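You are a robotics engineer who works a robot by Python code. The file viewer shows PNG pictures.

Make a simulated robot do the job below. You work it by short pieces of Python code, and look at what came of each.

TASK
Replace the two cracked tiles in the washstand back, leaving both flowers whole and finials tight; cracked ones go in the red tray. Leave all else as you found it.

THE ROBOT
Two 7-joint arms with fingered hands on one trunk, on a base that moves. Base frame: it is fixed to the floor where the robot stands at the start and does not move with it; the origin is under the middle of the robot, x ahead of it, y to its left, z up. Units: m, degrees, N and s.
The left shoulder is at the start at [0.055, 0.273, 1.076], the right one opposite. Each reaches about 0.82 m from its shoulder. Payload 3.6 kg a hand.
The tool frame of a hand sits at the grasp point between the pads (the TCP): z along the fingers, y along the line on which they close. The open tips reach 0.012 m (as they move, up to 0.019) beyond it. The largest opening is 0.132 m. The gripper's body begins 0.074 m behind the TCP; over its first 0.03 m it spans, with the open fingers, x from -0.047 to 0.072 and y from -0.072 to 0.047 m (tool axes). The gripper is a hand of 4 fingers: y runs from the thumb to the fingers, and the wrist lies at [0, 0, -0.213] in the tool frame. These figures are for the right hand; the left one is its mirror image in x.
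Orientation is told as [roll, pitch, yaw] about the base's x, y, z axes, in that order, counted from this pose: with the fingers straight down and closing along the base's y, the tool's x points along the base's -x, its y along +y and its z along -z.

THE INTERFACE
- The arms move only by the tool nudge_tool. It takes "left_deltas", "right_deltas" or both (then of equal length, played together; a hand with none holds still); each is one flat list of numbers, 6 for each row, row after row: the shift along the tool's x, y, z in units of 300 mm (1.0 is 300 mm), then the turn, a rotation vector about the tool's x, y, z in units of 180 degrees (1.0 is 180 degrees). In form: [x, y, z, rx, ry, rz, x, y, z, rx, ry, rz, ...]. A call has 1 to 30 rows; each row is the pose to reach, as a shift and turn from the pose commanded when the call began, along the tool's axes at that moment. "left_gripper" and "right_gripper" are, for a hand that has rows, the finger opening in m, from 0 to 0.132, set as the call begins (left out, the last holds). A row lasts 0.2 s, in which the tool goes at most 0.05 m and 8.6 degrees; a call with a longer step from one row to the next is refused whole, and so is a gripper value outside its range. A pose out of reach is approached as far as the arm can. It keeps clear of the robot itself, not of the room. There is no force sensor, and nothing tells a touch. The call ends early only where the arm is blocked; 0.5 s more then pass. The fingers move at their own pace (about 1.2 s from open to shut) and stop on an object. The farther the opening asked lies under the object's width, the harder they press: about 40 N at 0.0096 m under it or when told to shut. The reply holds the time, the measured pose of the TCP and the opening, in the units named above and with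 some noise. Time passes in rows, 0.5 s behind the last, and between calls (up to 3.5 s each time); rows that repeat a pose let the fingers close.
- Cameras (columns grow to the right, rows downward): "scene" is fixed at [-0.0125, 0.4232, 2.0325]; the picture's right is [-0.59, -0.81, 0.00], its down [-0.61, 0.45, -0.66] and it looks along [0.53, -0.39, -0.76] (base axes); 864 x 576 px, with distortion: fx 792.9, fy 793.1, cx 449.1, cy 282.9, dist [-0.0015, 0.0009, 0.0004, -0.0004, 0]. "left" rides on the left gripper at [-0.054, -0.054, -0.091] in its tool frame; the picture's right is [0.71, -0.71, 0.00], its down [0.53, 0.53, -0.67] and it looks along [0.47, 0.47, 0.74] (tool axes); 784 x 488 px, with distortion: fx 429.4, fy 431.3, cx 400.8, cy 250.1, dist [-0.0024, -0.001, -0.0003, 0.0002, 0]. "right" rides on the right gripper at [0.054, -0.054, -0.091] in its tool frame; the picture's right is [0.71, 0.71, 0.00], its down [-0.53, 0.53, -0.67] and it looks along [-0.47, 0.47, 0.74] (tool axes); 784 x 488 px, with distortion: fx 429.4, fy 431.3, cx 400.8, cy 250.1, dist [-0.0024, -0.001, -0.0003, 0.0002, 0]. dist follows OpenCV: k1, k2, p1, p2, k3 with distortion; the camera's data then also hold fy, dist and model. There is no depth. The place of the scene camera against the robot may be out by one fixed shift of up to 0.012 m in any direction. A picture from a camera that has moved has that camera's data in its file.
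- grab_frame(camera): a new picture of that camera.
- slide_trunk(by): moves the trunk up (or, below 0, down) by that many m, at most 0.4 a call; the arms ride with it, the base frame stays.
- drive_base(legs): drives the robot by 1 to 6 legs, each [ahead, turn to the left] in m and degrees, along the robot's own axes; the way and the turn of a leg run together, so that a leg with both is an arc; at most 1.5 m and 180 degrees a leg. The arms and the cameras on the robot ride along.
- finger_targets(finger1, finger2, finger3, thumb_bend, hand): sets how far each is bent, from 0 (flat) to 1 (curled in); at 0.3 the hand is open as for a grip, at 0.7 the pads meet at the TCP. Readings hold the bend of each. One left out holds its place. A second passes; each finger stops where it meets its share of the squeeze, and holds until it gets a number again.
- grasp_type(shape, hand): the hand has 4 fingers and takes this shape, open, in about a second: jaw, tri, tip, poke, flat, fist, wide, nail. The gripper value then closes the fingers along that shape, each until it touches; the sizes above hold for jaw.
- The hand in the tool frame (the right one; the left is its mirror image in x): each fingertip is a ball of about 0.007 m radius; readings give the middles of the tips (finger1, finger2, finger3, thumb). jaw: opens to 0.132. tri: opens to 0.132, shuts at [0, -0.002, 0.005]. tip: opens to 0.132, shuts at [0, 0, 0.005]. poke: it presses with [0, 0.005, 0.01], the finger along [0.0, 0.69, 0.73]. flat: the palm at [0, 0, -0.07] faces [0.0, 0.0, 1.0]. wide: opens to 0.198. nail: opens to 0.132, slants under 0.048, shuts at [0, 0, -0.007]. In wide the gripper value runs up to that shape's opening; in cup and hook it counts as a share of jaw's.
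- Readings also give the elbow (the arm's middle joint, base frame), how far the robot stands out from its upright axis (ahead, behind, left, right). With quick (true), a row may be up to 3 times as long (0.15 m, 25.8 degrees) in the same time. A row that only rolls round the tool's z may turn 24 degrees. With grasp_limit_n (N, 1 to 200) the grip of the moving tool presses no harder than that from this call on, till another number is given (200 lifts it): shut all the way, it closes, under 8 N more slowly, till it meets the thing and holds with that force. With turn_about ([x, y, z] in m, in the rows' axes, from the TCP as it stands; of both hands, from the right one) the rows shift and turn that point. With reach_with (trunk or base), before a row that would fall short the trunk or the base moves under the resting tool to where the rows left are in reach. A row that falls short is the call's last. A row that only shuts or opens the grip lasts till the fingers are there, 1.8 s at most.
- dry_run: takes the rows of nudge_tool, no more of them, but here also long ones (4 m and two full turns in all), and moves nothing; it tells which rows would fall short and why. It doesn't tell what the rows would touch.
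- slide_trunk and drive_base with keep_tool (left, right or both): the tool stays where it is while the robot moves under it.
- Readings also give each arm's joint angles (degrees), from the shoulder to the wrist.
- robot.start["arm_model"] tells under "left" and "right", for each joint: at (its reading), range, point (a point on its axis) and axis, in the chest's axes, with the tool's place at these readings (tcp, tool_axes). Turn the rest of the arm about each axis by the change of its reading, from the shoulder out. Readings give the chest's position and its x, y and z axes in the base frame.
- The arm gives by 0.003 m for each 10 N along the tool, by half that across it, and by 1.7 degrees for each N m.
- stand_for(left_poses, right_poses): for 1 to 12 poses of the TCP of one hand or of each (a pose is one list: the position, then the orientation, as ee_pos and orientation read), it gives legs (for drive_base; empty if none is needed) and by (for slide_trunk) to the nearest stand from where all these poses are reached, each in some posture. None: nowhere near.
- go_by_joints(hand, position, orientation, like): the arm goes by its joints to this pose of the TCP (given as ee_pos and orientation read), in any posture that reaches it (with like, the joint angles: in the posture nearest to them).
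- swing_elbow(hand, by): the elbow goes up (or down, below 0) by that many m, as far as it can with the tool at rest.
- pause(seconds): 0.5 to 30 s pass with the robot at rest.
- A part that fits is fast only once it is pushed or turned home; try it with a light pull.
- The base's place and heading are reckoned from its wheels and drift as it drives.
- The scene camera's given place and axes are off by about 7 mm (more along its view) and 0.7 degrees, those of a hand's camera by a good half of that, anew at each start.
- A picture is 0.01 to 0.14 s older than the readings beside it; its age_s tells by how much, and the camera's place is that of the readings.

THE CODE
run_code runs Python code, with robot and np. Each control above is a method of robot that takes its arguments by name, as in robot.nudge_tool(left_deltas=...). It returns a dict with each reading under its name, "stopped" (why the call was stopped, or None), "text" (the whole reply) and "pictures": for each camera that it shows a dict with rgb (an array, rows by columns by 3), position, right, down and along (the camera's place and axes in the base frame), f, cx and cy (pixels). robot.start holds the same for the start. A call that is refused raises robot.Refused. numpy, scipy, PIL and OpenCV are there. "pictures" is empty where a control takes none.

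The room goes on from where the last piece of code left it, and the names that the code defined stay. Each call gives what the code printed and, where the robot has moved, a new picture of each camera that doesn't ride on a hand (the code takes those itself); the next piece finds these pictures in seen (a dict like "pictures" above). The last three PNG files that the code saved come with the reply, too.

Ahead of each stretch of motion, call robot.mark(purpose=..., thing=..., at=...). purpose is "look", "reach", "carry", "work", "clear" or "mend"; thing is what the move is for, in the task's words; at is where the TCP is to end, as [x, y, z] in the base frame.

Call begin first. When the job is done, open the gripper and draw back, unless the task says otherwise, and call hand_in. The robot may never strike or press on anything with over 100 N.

Request:
begin()

```text
The code runs in /workdir/runs/start0.
time_s: 0.0
left_ee_pos: [0.4472, 0.0636, 1.1627]
left_orientation: [0.0, 0.0, 0.0]
left_opening: 0.1318
left_shape: jaw
left_bend: [0.3, 0.3, 0.3, 0.3]
left_fingertips: [[-0.0731, 0.0003, 0.0053], [0.0, 0.0728, 0.0046], [0.0734, -0.0007, 0.0048], [0.0, -0.0727, 0.0051]]
left_joint angles: [122.8, 34.6, -64.5, 65.4, -65.5, 115.2, -23.6]
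left_elbow: [0.3169, 0.2899, 1.2442]
right_ee_pos: [0.3758, -0.3134, 1.1654]
right_orientation: [0.0, 0.2, 0.0]
right_opening: 0.1318
right_shape: jaw
right_bend: [0.3, 0.3, 0.3, 0.3]
right_fingertips: [[0.0713, 0.0001, 0.0047], [-0.0012, 0.0723, 0.005], [-0.0718, -0.0004, 0.0052], [0.0006, -0.0726, 0.0055]]
right_joint angles: [125.8, 80.6, -77.0, 96.6, -53.6, 115.2, 141.4]
right_elbow: [0.1998, -0.498, 1.2427]
trunk travel left (down, up): [-0.325, 0.351]
robot x, y, heading: [-0.0014, 0.0014, -0.1]
stands out: [0.528, 0.251, 0.358, 0.568]
chest position: [0.0173, -0.0001, 1.0469]
chest axes: [[0.9969, 0.0, -0.0788], [0.0, 1.0, 0.0], [0.0788, 0.0, 0.9969]]
at 0 s; pictures: scene
```

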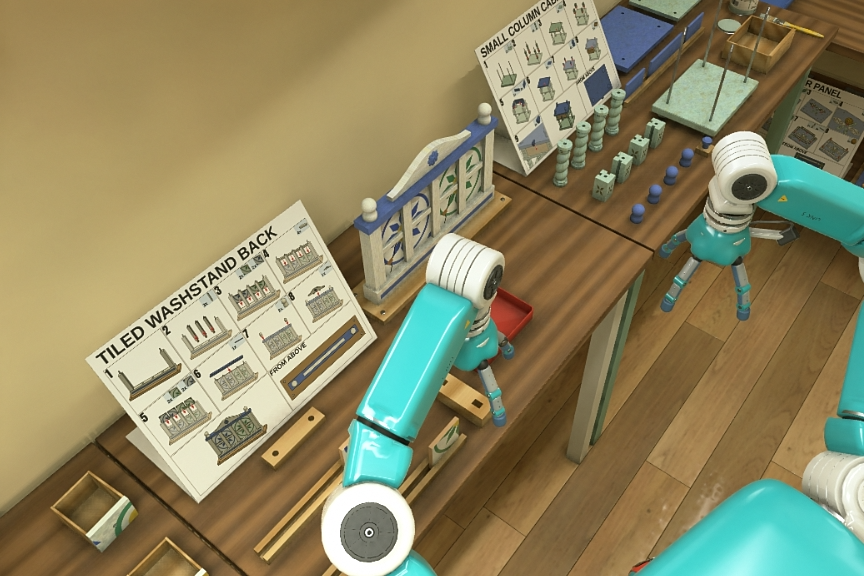

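```python
from PIL import Image
import cv2, json
print(robot.start.keys())
print(robot.start['arm_model'])
def save(p,name,scale=1,crop=None):
    im=Image.fromarray(np.asarray(p['rgb']).astype('uint8'))
    if crop: im=im.crop(crop)
    if scale!=1: im=im.resize((int(im.width*scale),int(im.height*scale)),Image.LANCZOS)
    im.save(name)
P={}
for c in ['scene','left','right']:
    r=robot.grab_frame(camera=c)
    P[c]=r['pictures'][c]
    print(c,{k:v for k,v in P[c].items() if k!='rgb'})
save(P['left'],'l.png',1.5);save(P['right'],'r.png',1.5)
save(P['scene'],'s.png',4,(80,190,390,510))
```

```text
dict_keys(['stopped', 'text', 'time_s', 'left_ee_pos', 'left_orientation', 'left_opening', 'left_shape', 'left_bend', 'left_fingertips', 'left_joint angles', 'left_elbow', 'right_ee_pos', 'right_orientation', 'right_opening', 'right_shape', 'right_bend', 'right_fingertips', 'right_joint angles', 'right_elbow', 'trunk travel left (down, up)', 'robot x, y, heading', 'stands out', 'chest position', 'chest axes', 'pictures', 'arm_model'])
{'left': {'at': [122.78, 34.65, -64.47, 65.4, -65.54, 115.21, -23.63], 'range': [[-66.0, 170.0], [-23.0, 147.0], [-147.0, 147.0], [2.0, 144.0], [-164.0, 164.0], [-115.0, 115.0], [-172.0, 172.0]], 'point': [[0.0189, 0.2146, 0.0014], [0.0358, 0.2735, 0.0311], [0.1108, 0.286, 0.0856], [0.2857, 0.2869, 0.2197], [0.3373, 0.2259, 0.2741], [0.4015, 0.0636, 0.3629], [0.4059, 0.0636, 0.3081]], 'axis': [[0.0003, -0.9553, -0.2955], [-0.5422, -0.2484, 0.8027], [-0.8015, -0.134, -0.5829], [0.598, -0.1894, -0.7788], [-0.3282, 0.8287, -0.4535], [0.9132, 0.4011, 0.0721], [-0.0788, 0.0003, 0.9969]], 'slides': [False, False, False, False, False, False, False], 'tcp': [0.4183, 0.0636, 0.1507], 'tool_axes': [[-0.9969, -0.0003, -0.0788], [-0.0003, 1.0, -0.0003], [0.0788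, -0.0003, -0.9969]]}, 'right': {'at': [125.77, 80.61, -77.01, 96.64, -53.57, 115.23, 141.37], 'range': [[-66.0, 170.0], [-23.0, 147.0], [-147.0, 147.0], [2.0, 144.0], [-164.0, 164.0], [-115.0, 115.0], [-172.0, 172.0]], 'point': [[0.0189, -0.2145, 0.0014], [0.0352, -0.2732, 0.0319], [0.0692, -0.3459, 0.0801], [0.1651, -0.4975, 0.2079], [0.2264, -0.4528, 0.2679], [0.3301, -0.3144, 0.3598], [0.3344, -0.3144, 0.305]], 'axis': [[-0.0003, -0.9553, 0.2955], [0.5852, -0.2398, -0.7746], [0.3626, -0.777, 0.5145], [-0.7332, 0.1029, 0.6722], [0.5295, 0.7066, 0.4694], [-0.7787, 0.6244, -0.0615], [0.0788, 0.0, -0.9969]], 'slides': [False, False, False, False, False, False, False], 'tcp': [0.3468, -0.3144, 0.1476], 'tool_axes': [[-0.9969, 0.0, -0.0788], [0.0, 1.0, 0.0], [0.0788, 0.0, -0.9969]]}}
scene {'position': array([-0.0125,  0.4232,  2.0325]), 'right': array([-0.592, -0.806,  0.   ]), 'down': array([-0.6086,  0.447 , -0.6555]), 'along': array([ 0.5283, -0.388 , -0.7552]), 'f': 792.9, 'cx': 449.1, 'cy': 282.9, 'fy': 793.1, 'dist': array([-0.0015,  0.0009,  0.0004, -0.0004,  0.    ]), 'model': 'radial', 'age_s': 0.053}
left {'position': array([0.5016, 0.0096, 1.2538]), 'right': array([-0.7081, -0.7061,  0.0009]), 'down': array([-0.5245,  0.5267,  0.6689]), 'along': array([-0.4727,  0.4732, -0.7434]), 'f': 429.4, 'cx': 400.8, 'cy': 250.1, 'fy': 431.3, 'dist': array([-0.0024, -0.001 , -0.0003,  0.0002,  0.    ]), 'model': 'radial', 'age_s': 0.037}
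right {'position': array([ 0.3215, -0.3701,  1.2556]), 'right': array([-0.7084,  0.7058,  0.0029]), 'down': array([0.5273, 0.5266, 0.6669]), 'along': array([ 0.4692,  0.474 , -0.7451]), 'f': 429.4, 'cx': 400.8, 'cy': 250.1, 'fy': 431.3, 'dist': array([-0.0024, -0.001 , -0.0003,  0.0002,  0.    ]), 'model': 'radial', 'age_s': 0.019}
at 0 s; pictures: l.png, r.png, s.png
```

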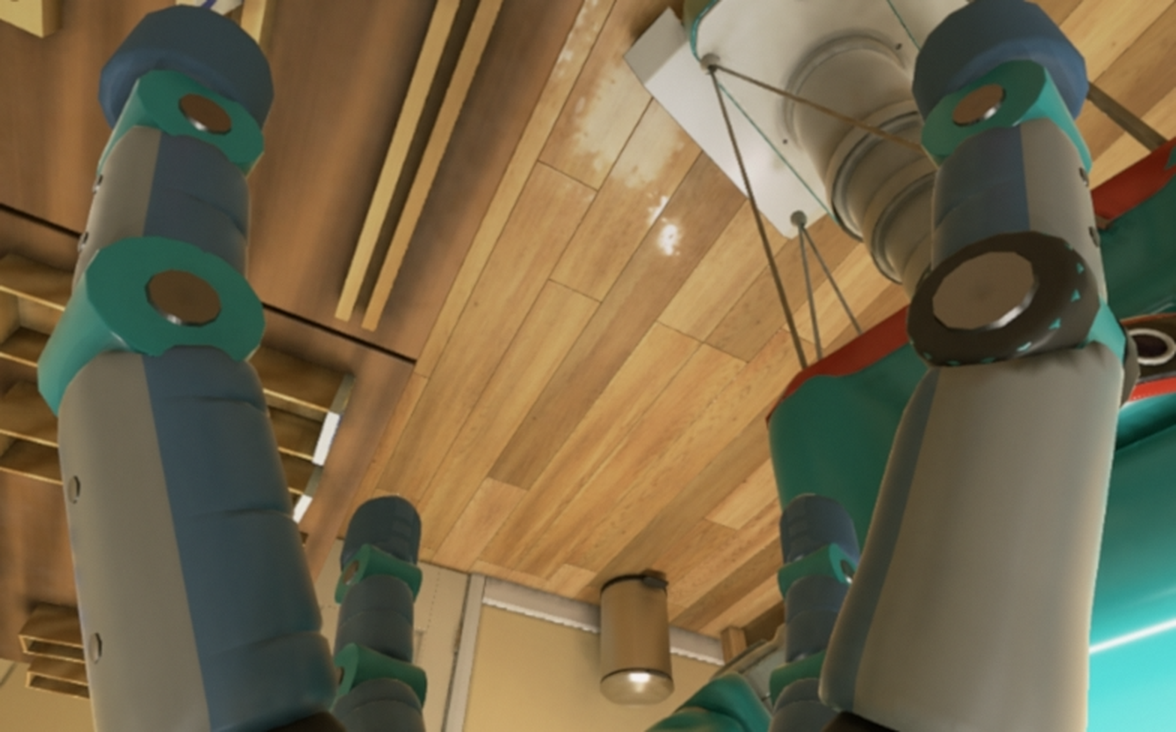

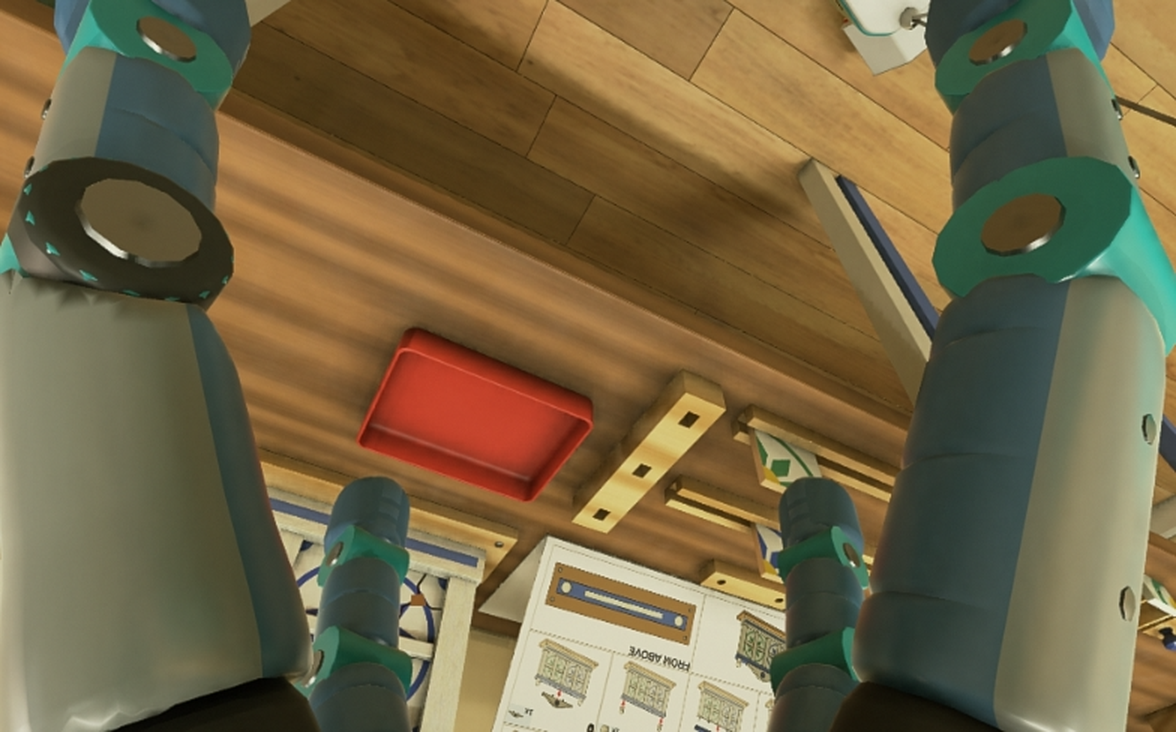

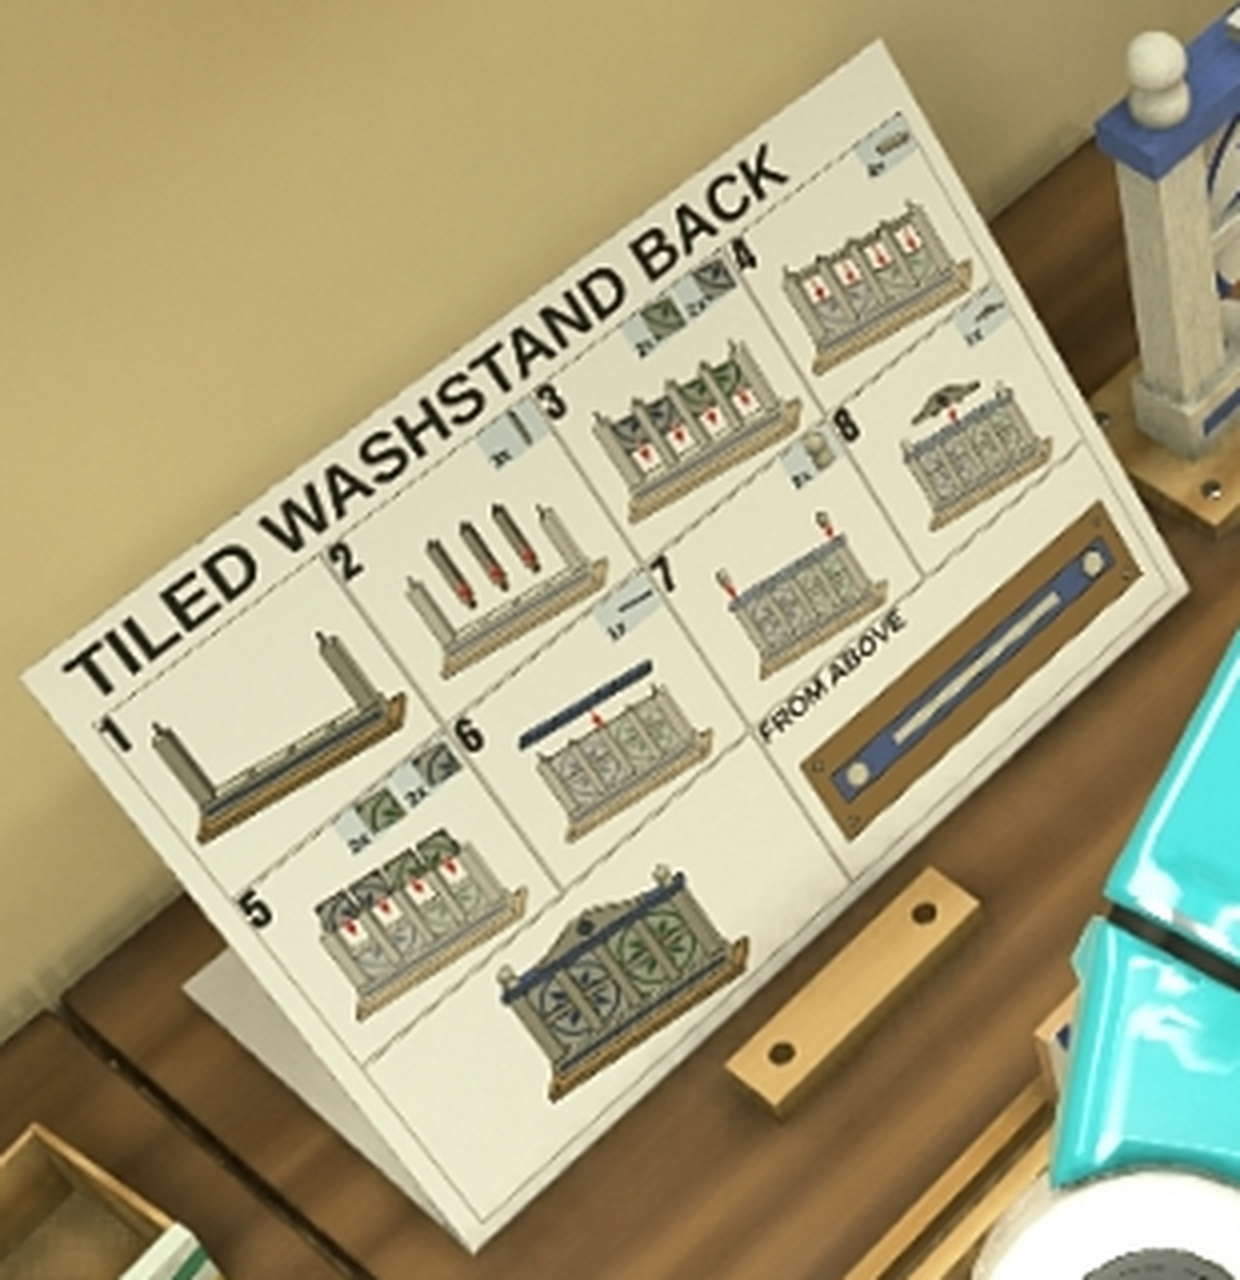

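```python
def grab(c,n=1):
    ps=[robot.grab_frame(camera=c)['pictures'][c] for i in range(n)]
    p=dict(ps[-1]); p['rgb']=np.clip(np.mean([np.asarray(q['rgb'],float) for q in ps],0)+.5,0,255).astype('uint8')
    return p
S0=grab('scene',10)
R0=grab('right',5); L0=grab('left',5)
save(S0,'a.png',6,(340,90,530,335))
save(S0,'b.png',4,(240,280,560,576))
save(R0,'c.png',3,(150,200,640,488))
print(robot.grab_frame(camera='scene')['text'])
```

```text
taken
at 0 s; pictures: a.png, b.png, c.png
```

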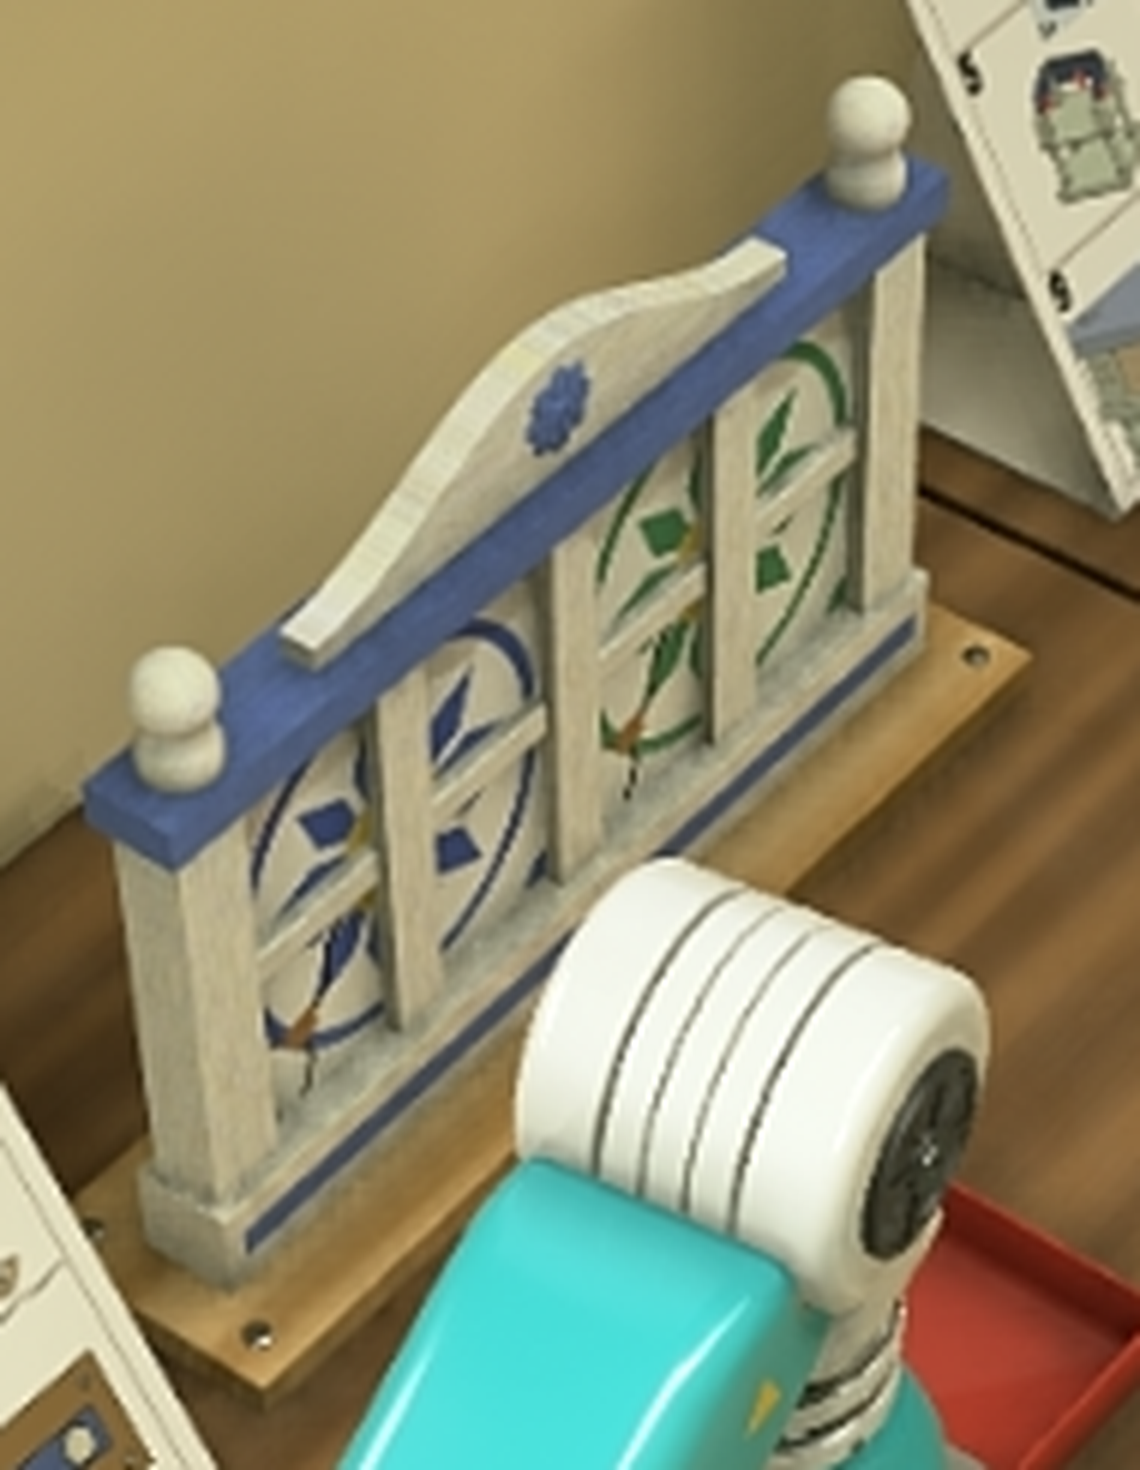

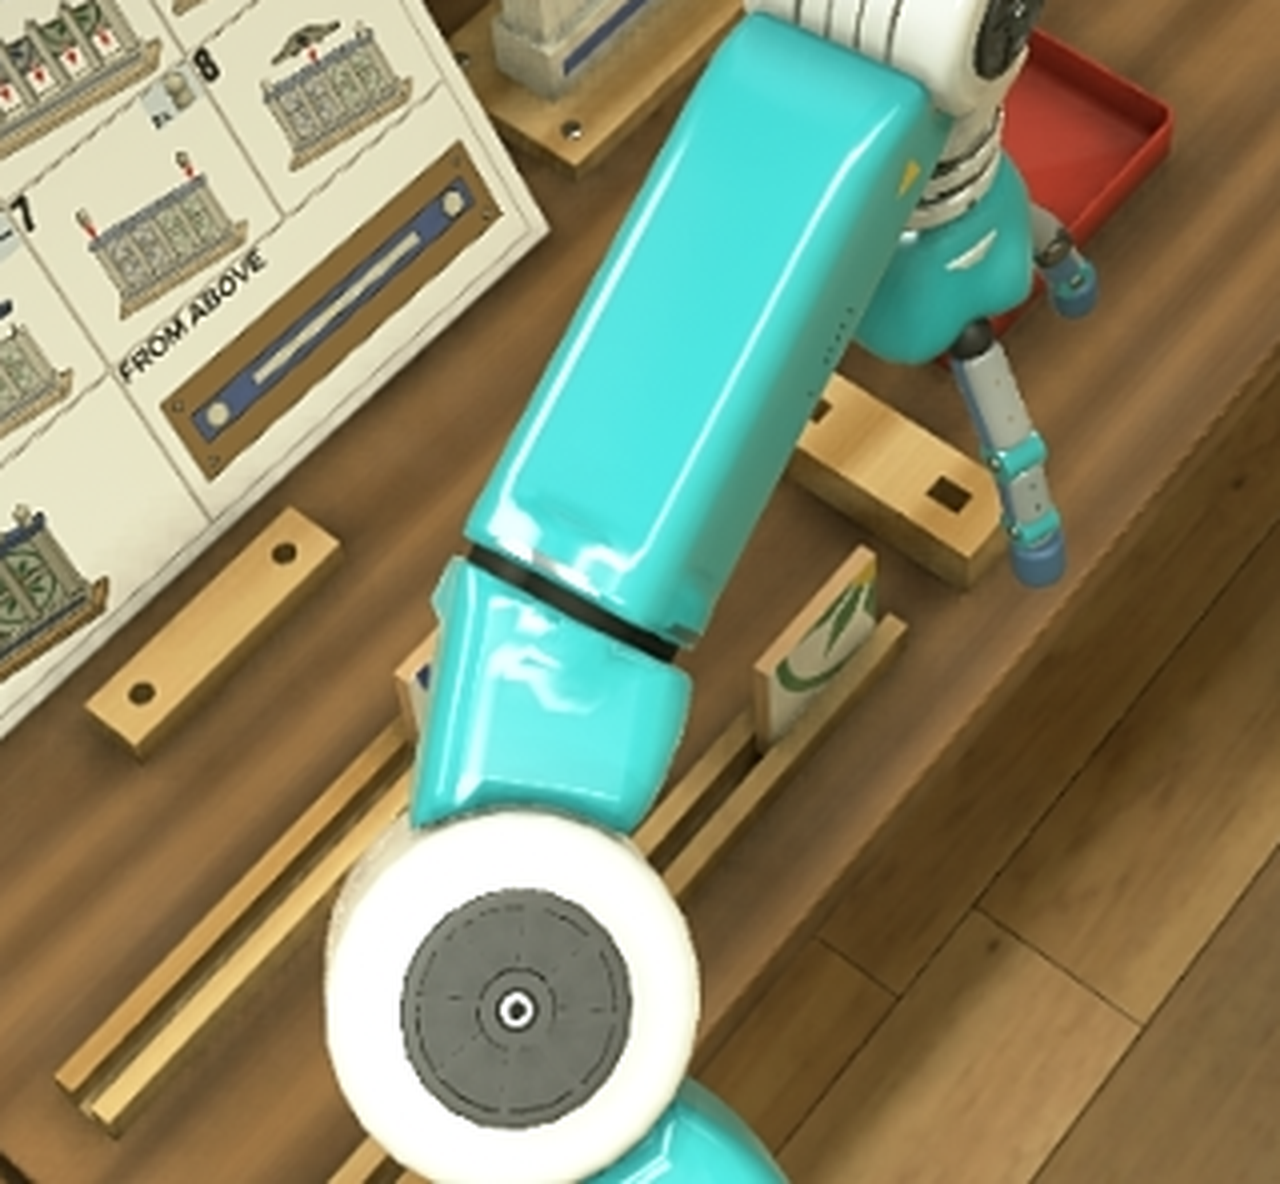

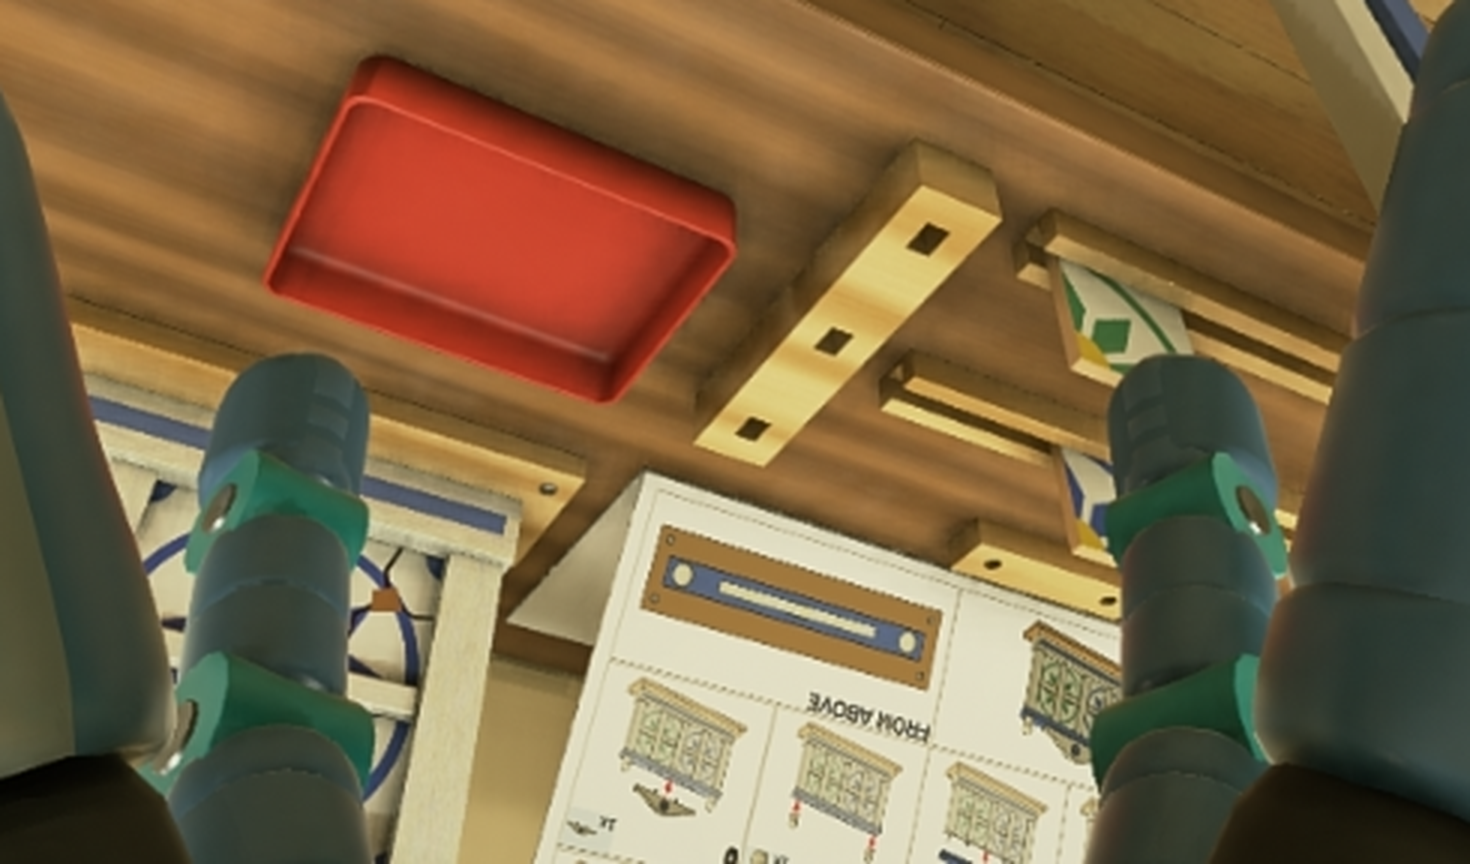

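```python
from scipy.spatial.transform import Rotation as Rot
def ray(p,u,v):
    x=(u-p['cx'])/p['f']; y=(v-p['cy'])/p['fy']
    d=np.array(p['along'])+x*np.array(p['right'])+y*np.array(p['down'])
    return np.array(p['position']),d/np.linalg.norm(d)
def proj(p,X):
    d=np.array(X)-p['position']; z=d@p['along']
    return np.array([p['cx']+p['f']*(d@p['right'])/z,p['cy']+p['fy']*(d@p['down'])/z])
def tri(*obs):
    A=np.zeros((3,3));b=np.zeros(3);rs=[]
    for p,u,v in obs:
        o,d=ray(p,u,v);M=np.eye(3)-np.outer(d,d);A+=M;b+=M@o;rs.append((o,M))
    X=np.linalg.solve(A,b)
    return X,[np.linalg.norm(M@(X-o)) for o,M in rs]
def onp(p,u,v,val,ax=2):
    o,d=ray(p,u,v); return o+d*(val-o[ax])/d[ax]
np.set_printoptions(precision=4,suppress=True)
def A(u,v): return (S0,340+u/6-.5,90+v/6-.5)
def B(u,v): return (S0,240+u/4-.5,280+v/4-.5)
def C(u,v): return (R0,150+u/3-.5,200+v/3-.5)
for n,o in dict(screw=(A(257,1335),C(548,489)),basecorner=(A(265,1390),C(585,478)),sq1=(B(948,493),C(927,239)),rh1=(B(285,553),C(992,564)),rh2=(B(142,694),C(1108,600)),tray=(B(1168,105),C(352,98)),gtile=(B(876,556),C(1072,368)),rack=(B(906,628),C(1060,228)),board=(B(549,232),C(645,472)),chip=(A(297,1037),C(385,600))).items():
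    print(n,tri(*o))
```

```text
screw (array([ 0.8162, -0.0299,  0.8661]), [np.float64(0.002839598233567418), np.float64(0.0028395982335675065)])
basecorner (array([ 0.7974, -0.0206,  0.864 ]), [np.float64(0.003083336493032629), np.float64(0.0030833364930326103)])
sq1 (array([ 0.5445, -0.0455,  0.881 ]), [np.float64(0.0032405092672917715), np.float64(0.0032405092672914966)])
rh1 (array([0.6938, 0.1938, 0.8682]), [np.float64(0.0027829322277799664), np.float64(0.0027829322277798)])
rh2 (array([0.6704, 0.2741, 0.868 ]), [np.float64(0.0028042982967256334), np.float64(0.002804298296725682)])
tray (array([ 0.6518, -0.2577,  0.8796]), [np.float64(0.004319445737614522), np.float64(0.0043194457376145735)])
gtile (array([0.5203, 0.0133, 0.9258]), [np.float64(0.00036450209422888126), np.float64(0.00036450209422873636)])
rack (array([0.509 , 0.0027, 0.8664]), [np.float64(0.00393209788621574), np.float64(0.00393209788621559)])
board (array([0.7803, 0.0068, 0.8547]), [np.float64(0.0021820149279788196), np.float64(0.0021820149279789935)])
chip (array([ 0.8661, -0.0817,  0.9291]), [np.float64(0.0014925644776398296), np.float64(0.0014925644776400012)])
at 0 s; pictures: none, as the robot has not moved
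```

```python
def rectify(p,origin,ex,ey,w,h,res):
    # origin: top-left 3D, ex/ey unit dirs, size in m
    W=int(w/res);H=int(h/res)
    u,v=np.meshgrid(np.arange(W)*res,np.arange(H)*res)
    X=np.array(origin)+u[...,None]*np.array(ex)+v[...,None]*np.array(ey)
    d=X-p['position']; z=d@p['along']
    mu=(p['cx']+p['f']*(d@p['right'])/z).astype('float32'); mv=(p['cy']+p['fy']*(d@p['down'])/z).astype('float32')
    mu[z<=0]=-1
    return cv2.remap(np.asarray(p['rgb']),mu,mv,cv2.INTER_CUBIC)
im=rectify(S0,[1.15,0.65,0.862],[0,-1,0],[-1,0,0],1.4,0.8,0.001)
for k in range(0,15):
    cv2.line(im,(k*100+50,0),(k*100+50,800),(255,255,255),1); cv2.putText(im,'%.1f'%(0.6-k*.1),(k*100+52,15),0,.5,(0,0,0),1)
for k in range(0,8):
    cv2.line(im,(0,k*100+50),(1400,k*100+50),(255,255,255),1); cv2.putText(im,'%.1f'%(1.1-k*.1),(2,k*100+48),0,.5,(0,0,0),1)
Image.fromarray(im).save('a.png')
for n,o in dict(bcFL=A(265,1390),bcFR=A(1031,655),sFL=A(257,1335),sFR=A(976,656),sBL=A(93,1227)).items(): print(n,onp(*o,0.865))
```

```text
bcFL [ 0.8003 -0.0218  0.865 ]
bcFR [ 0.9181 -0.4261  0.865 ]
sFL [ 0.8202 -0.0319  0.865 ]
sFR [ 0.9294 -0.4099  0.865 ]
sBL [ 0.8887 -0.0138  0.865 ]
at 0 s; pictures: a.png
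```

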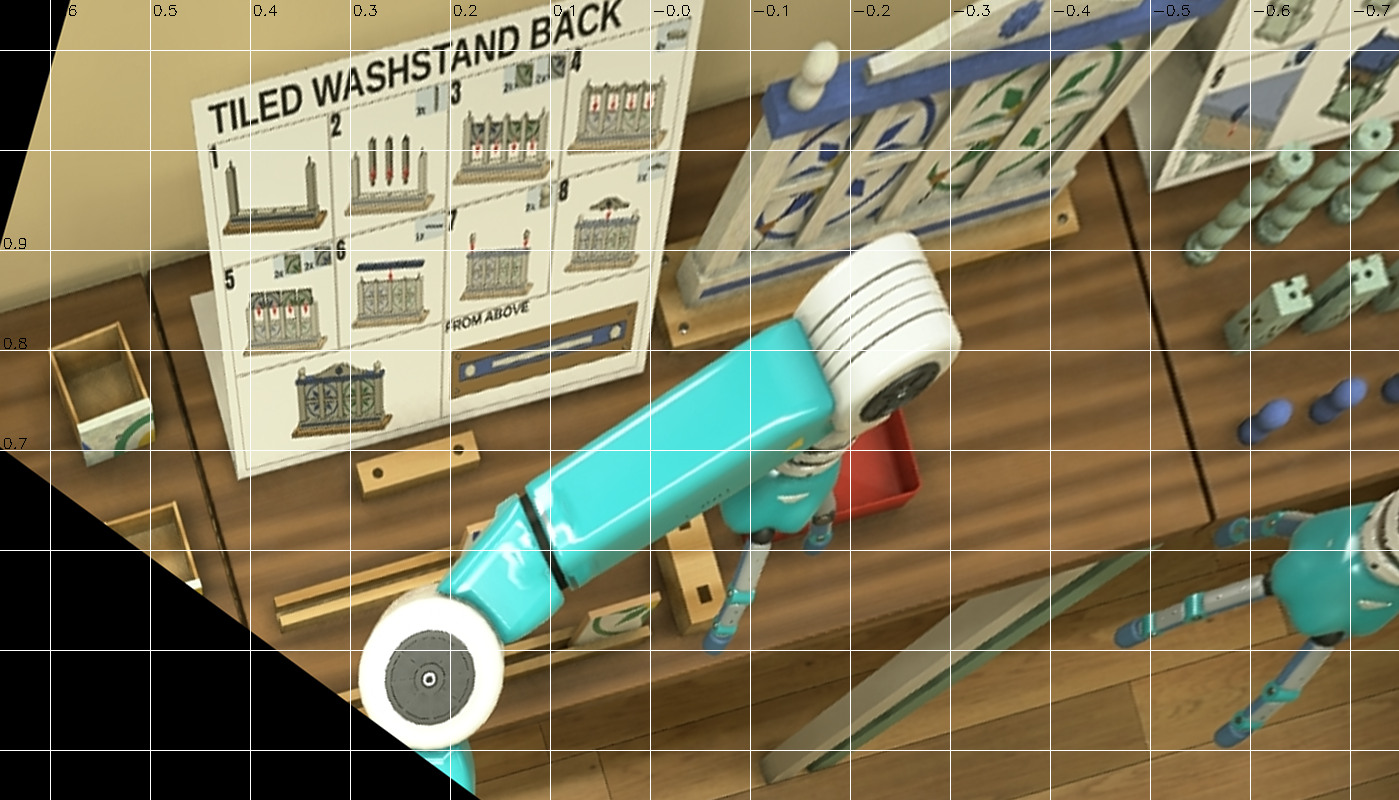

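```python
th=np.radians(16.1)
n=np.array([np.cos(th),np.sin(th),0]); l=np.array([-np.sin(th),np.cos(th),0]); ez=np.array([0,0,1.])
sFL=onp(*A(257,1335),0.865); sFR=onp(*A(976,656),0.865); sBL=onp(*A(93,1227),0.865)
O=(sFL+sFR)/2+n*((sBL-sFL)@n)/2; O[2]=0
print(O,(sBL-sFL)@n,np.linalg.norm(sFL-sFR))
def W(u,v,z): return O+u*n+v*l+z*ez
def toW(X): d=np.array(X)-O; return np.array([d@n,d@l,d[2]])
def front(p,u,name,v0=0.22,z0=1.15,w=0.44,h=0.31,res=0.0003,grid=True):
    im=rectify(p,W(u,v0,z0),-l,-ez,w,h,res)
    if grid:
        for v in np.arange(np.ceil((v0-w)/.02)*.02,v0+1e-6,0.02):
            x=int((v0-v)/res); cv2.line(im,(x,0),(x,12),(0,0,0),1); cv2.putText(im,'%d'%round(v*1000),(x-12,25),0,.4,(0,0,0),1)
        for z in np.arange(np.ceil((z0-h)/.01)*.01,z0+1e-6,0.01):
            y=int((z0-z)/res); cv2.line(im,(0,y),(12,y),(0,0,0),1); cv2.putText(im,'%d'%round(z*1000),(14,y+4),0,.4,(0,0,0),1)
    Image.fromarray(im).save(name)
front(S0,-0.004,'a.png'); front(R0,-0.004,'b.png')
```

```text
[ 0.9088 -0.2111  0.    ] 0.07080576044478931 0.39349298328530125
at 0 s; pictures: a.png, b.png
```

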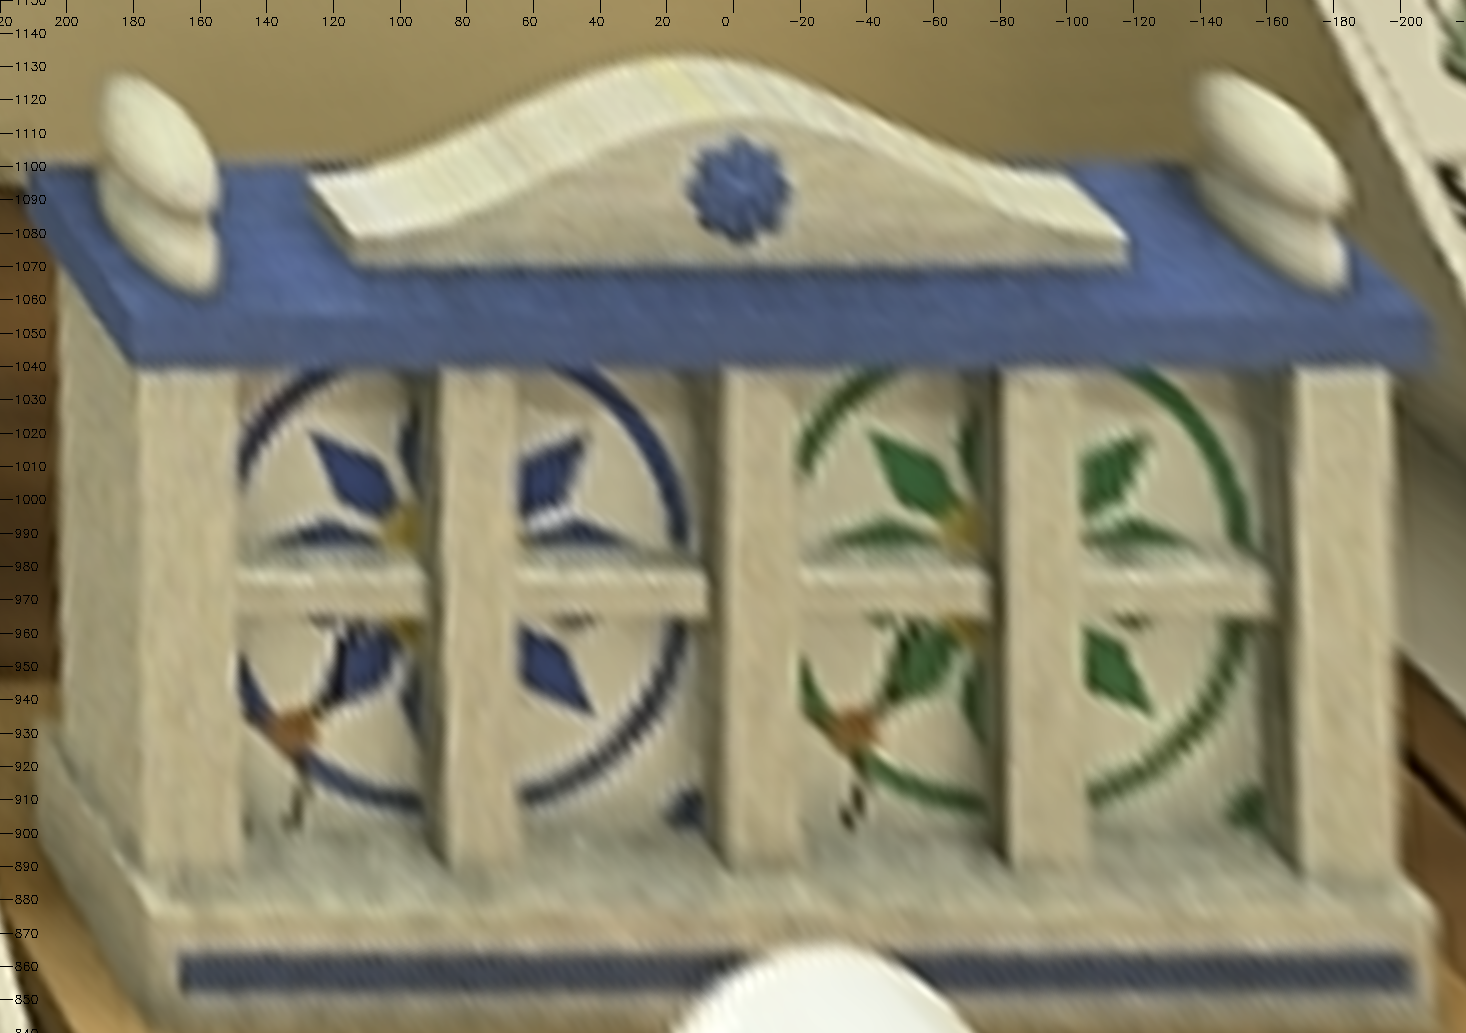

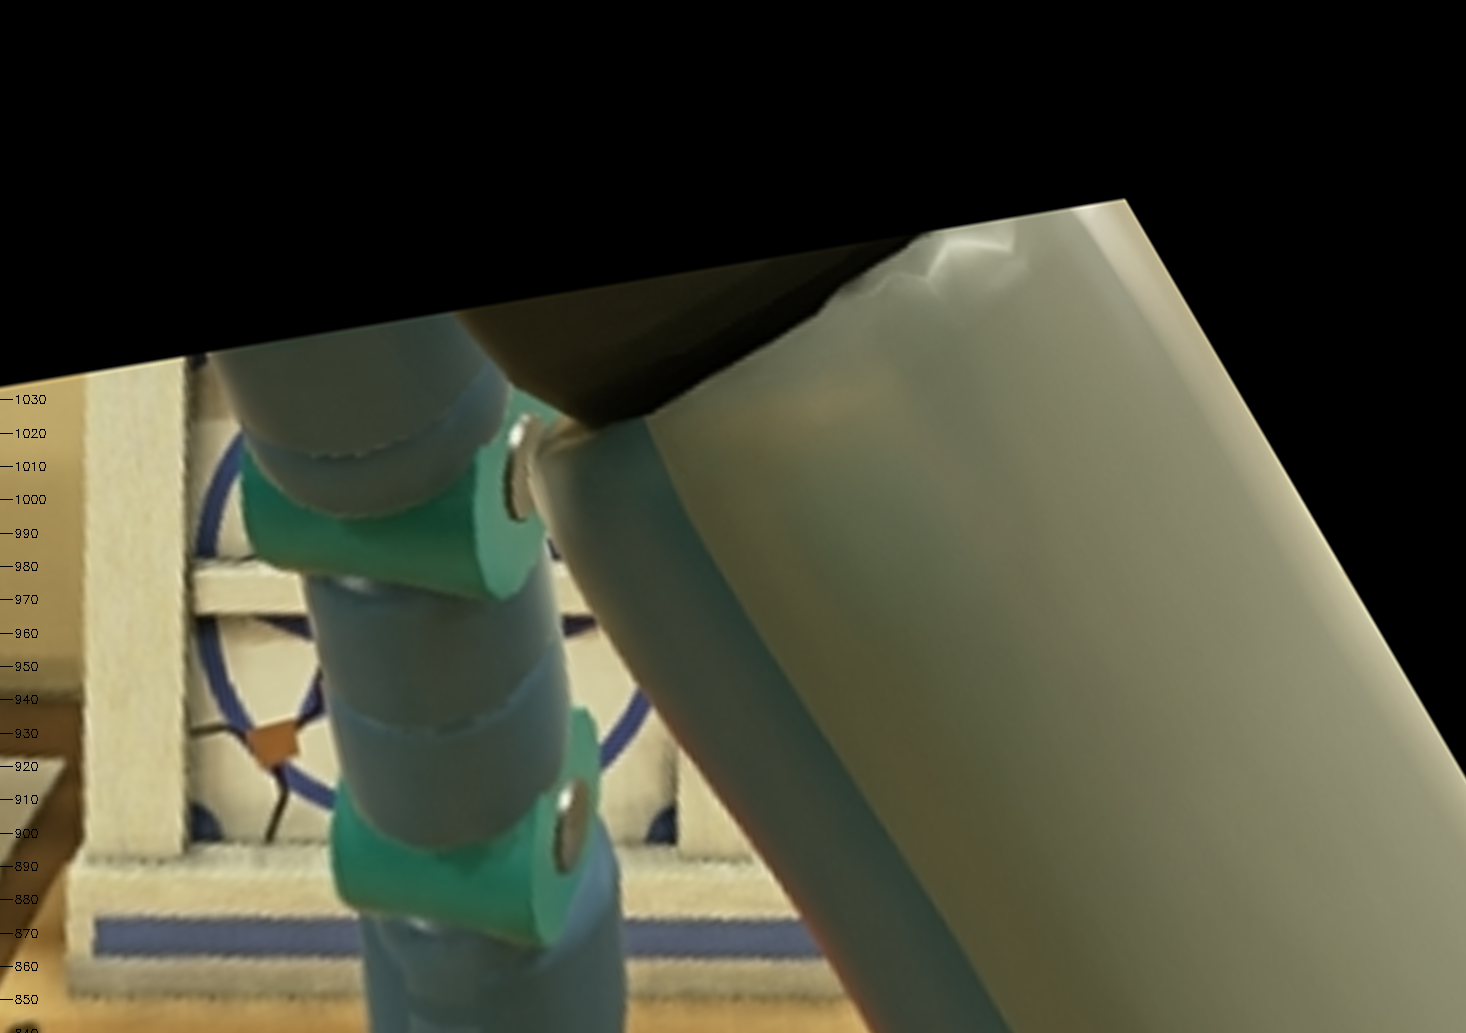

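```python
S0=grab('scene',24)
def warp(p,quad,w,h):
    M=cv2.getPerspectiveTransform(np.float32([[0,0],[w,0],[w,h],[0,h]]),np.float32(quad))
    return cv2.warpPerspective(np.asarray(p['rgb']),M,(w,h),flags=cv2.INTER_LANCZOS4|cv2.WARP_INVERSE_MAP)
q=[(80+22/4,190+677/4),(80+880/4,190+38/4),(80+1190/4,190+588/4),(80+475/4,190+1252/4)]
Image.fromarray(warp(S0,q,1600,1200)).save('a.png')
save(S0,'b.png',5,(640,110,864,340))
save(S0,'c.png',4,(600,380,864,576))
```

```text
at 0 s; pictures: a.png, b.png, c.png
```

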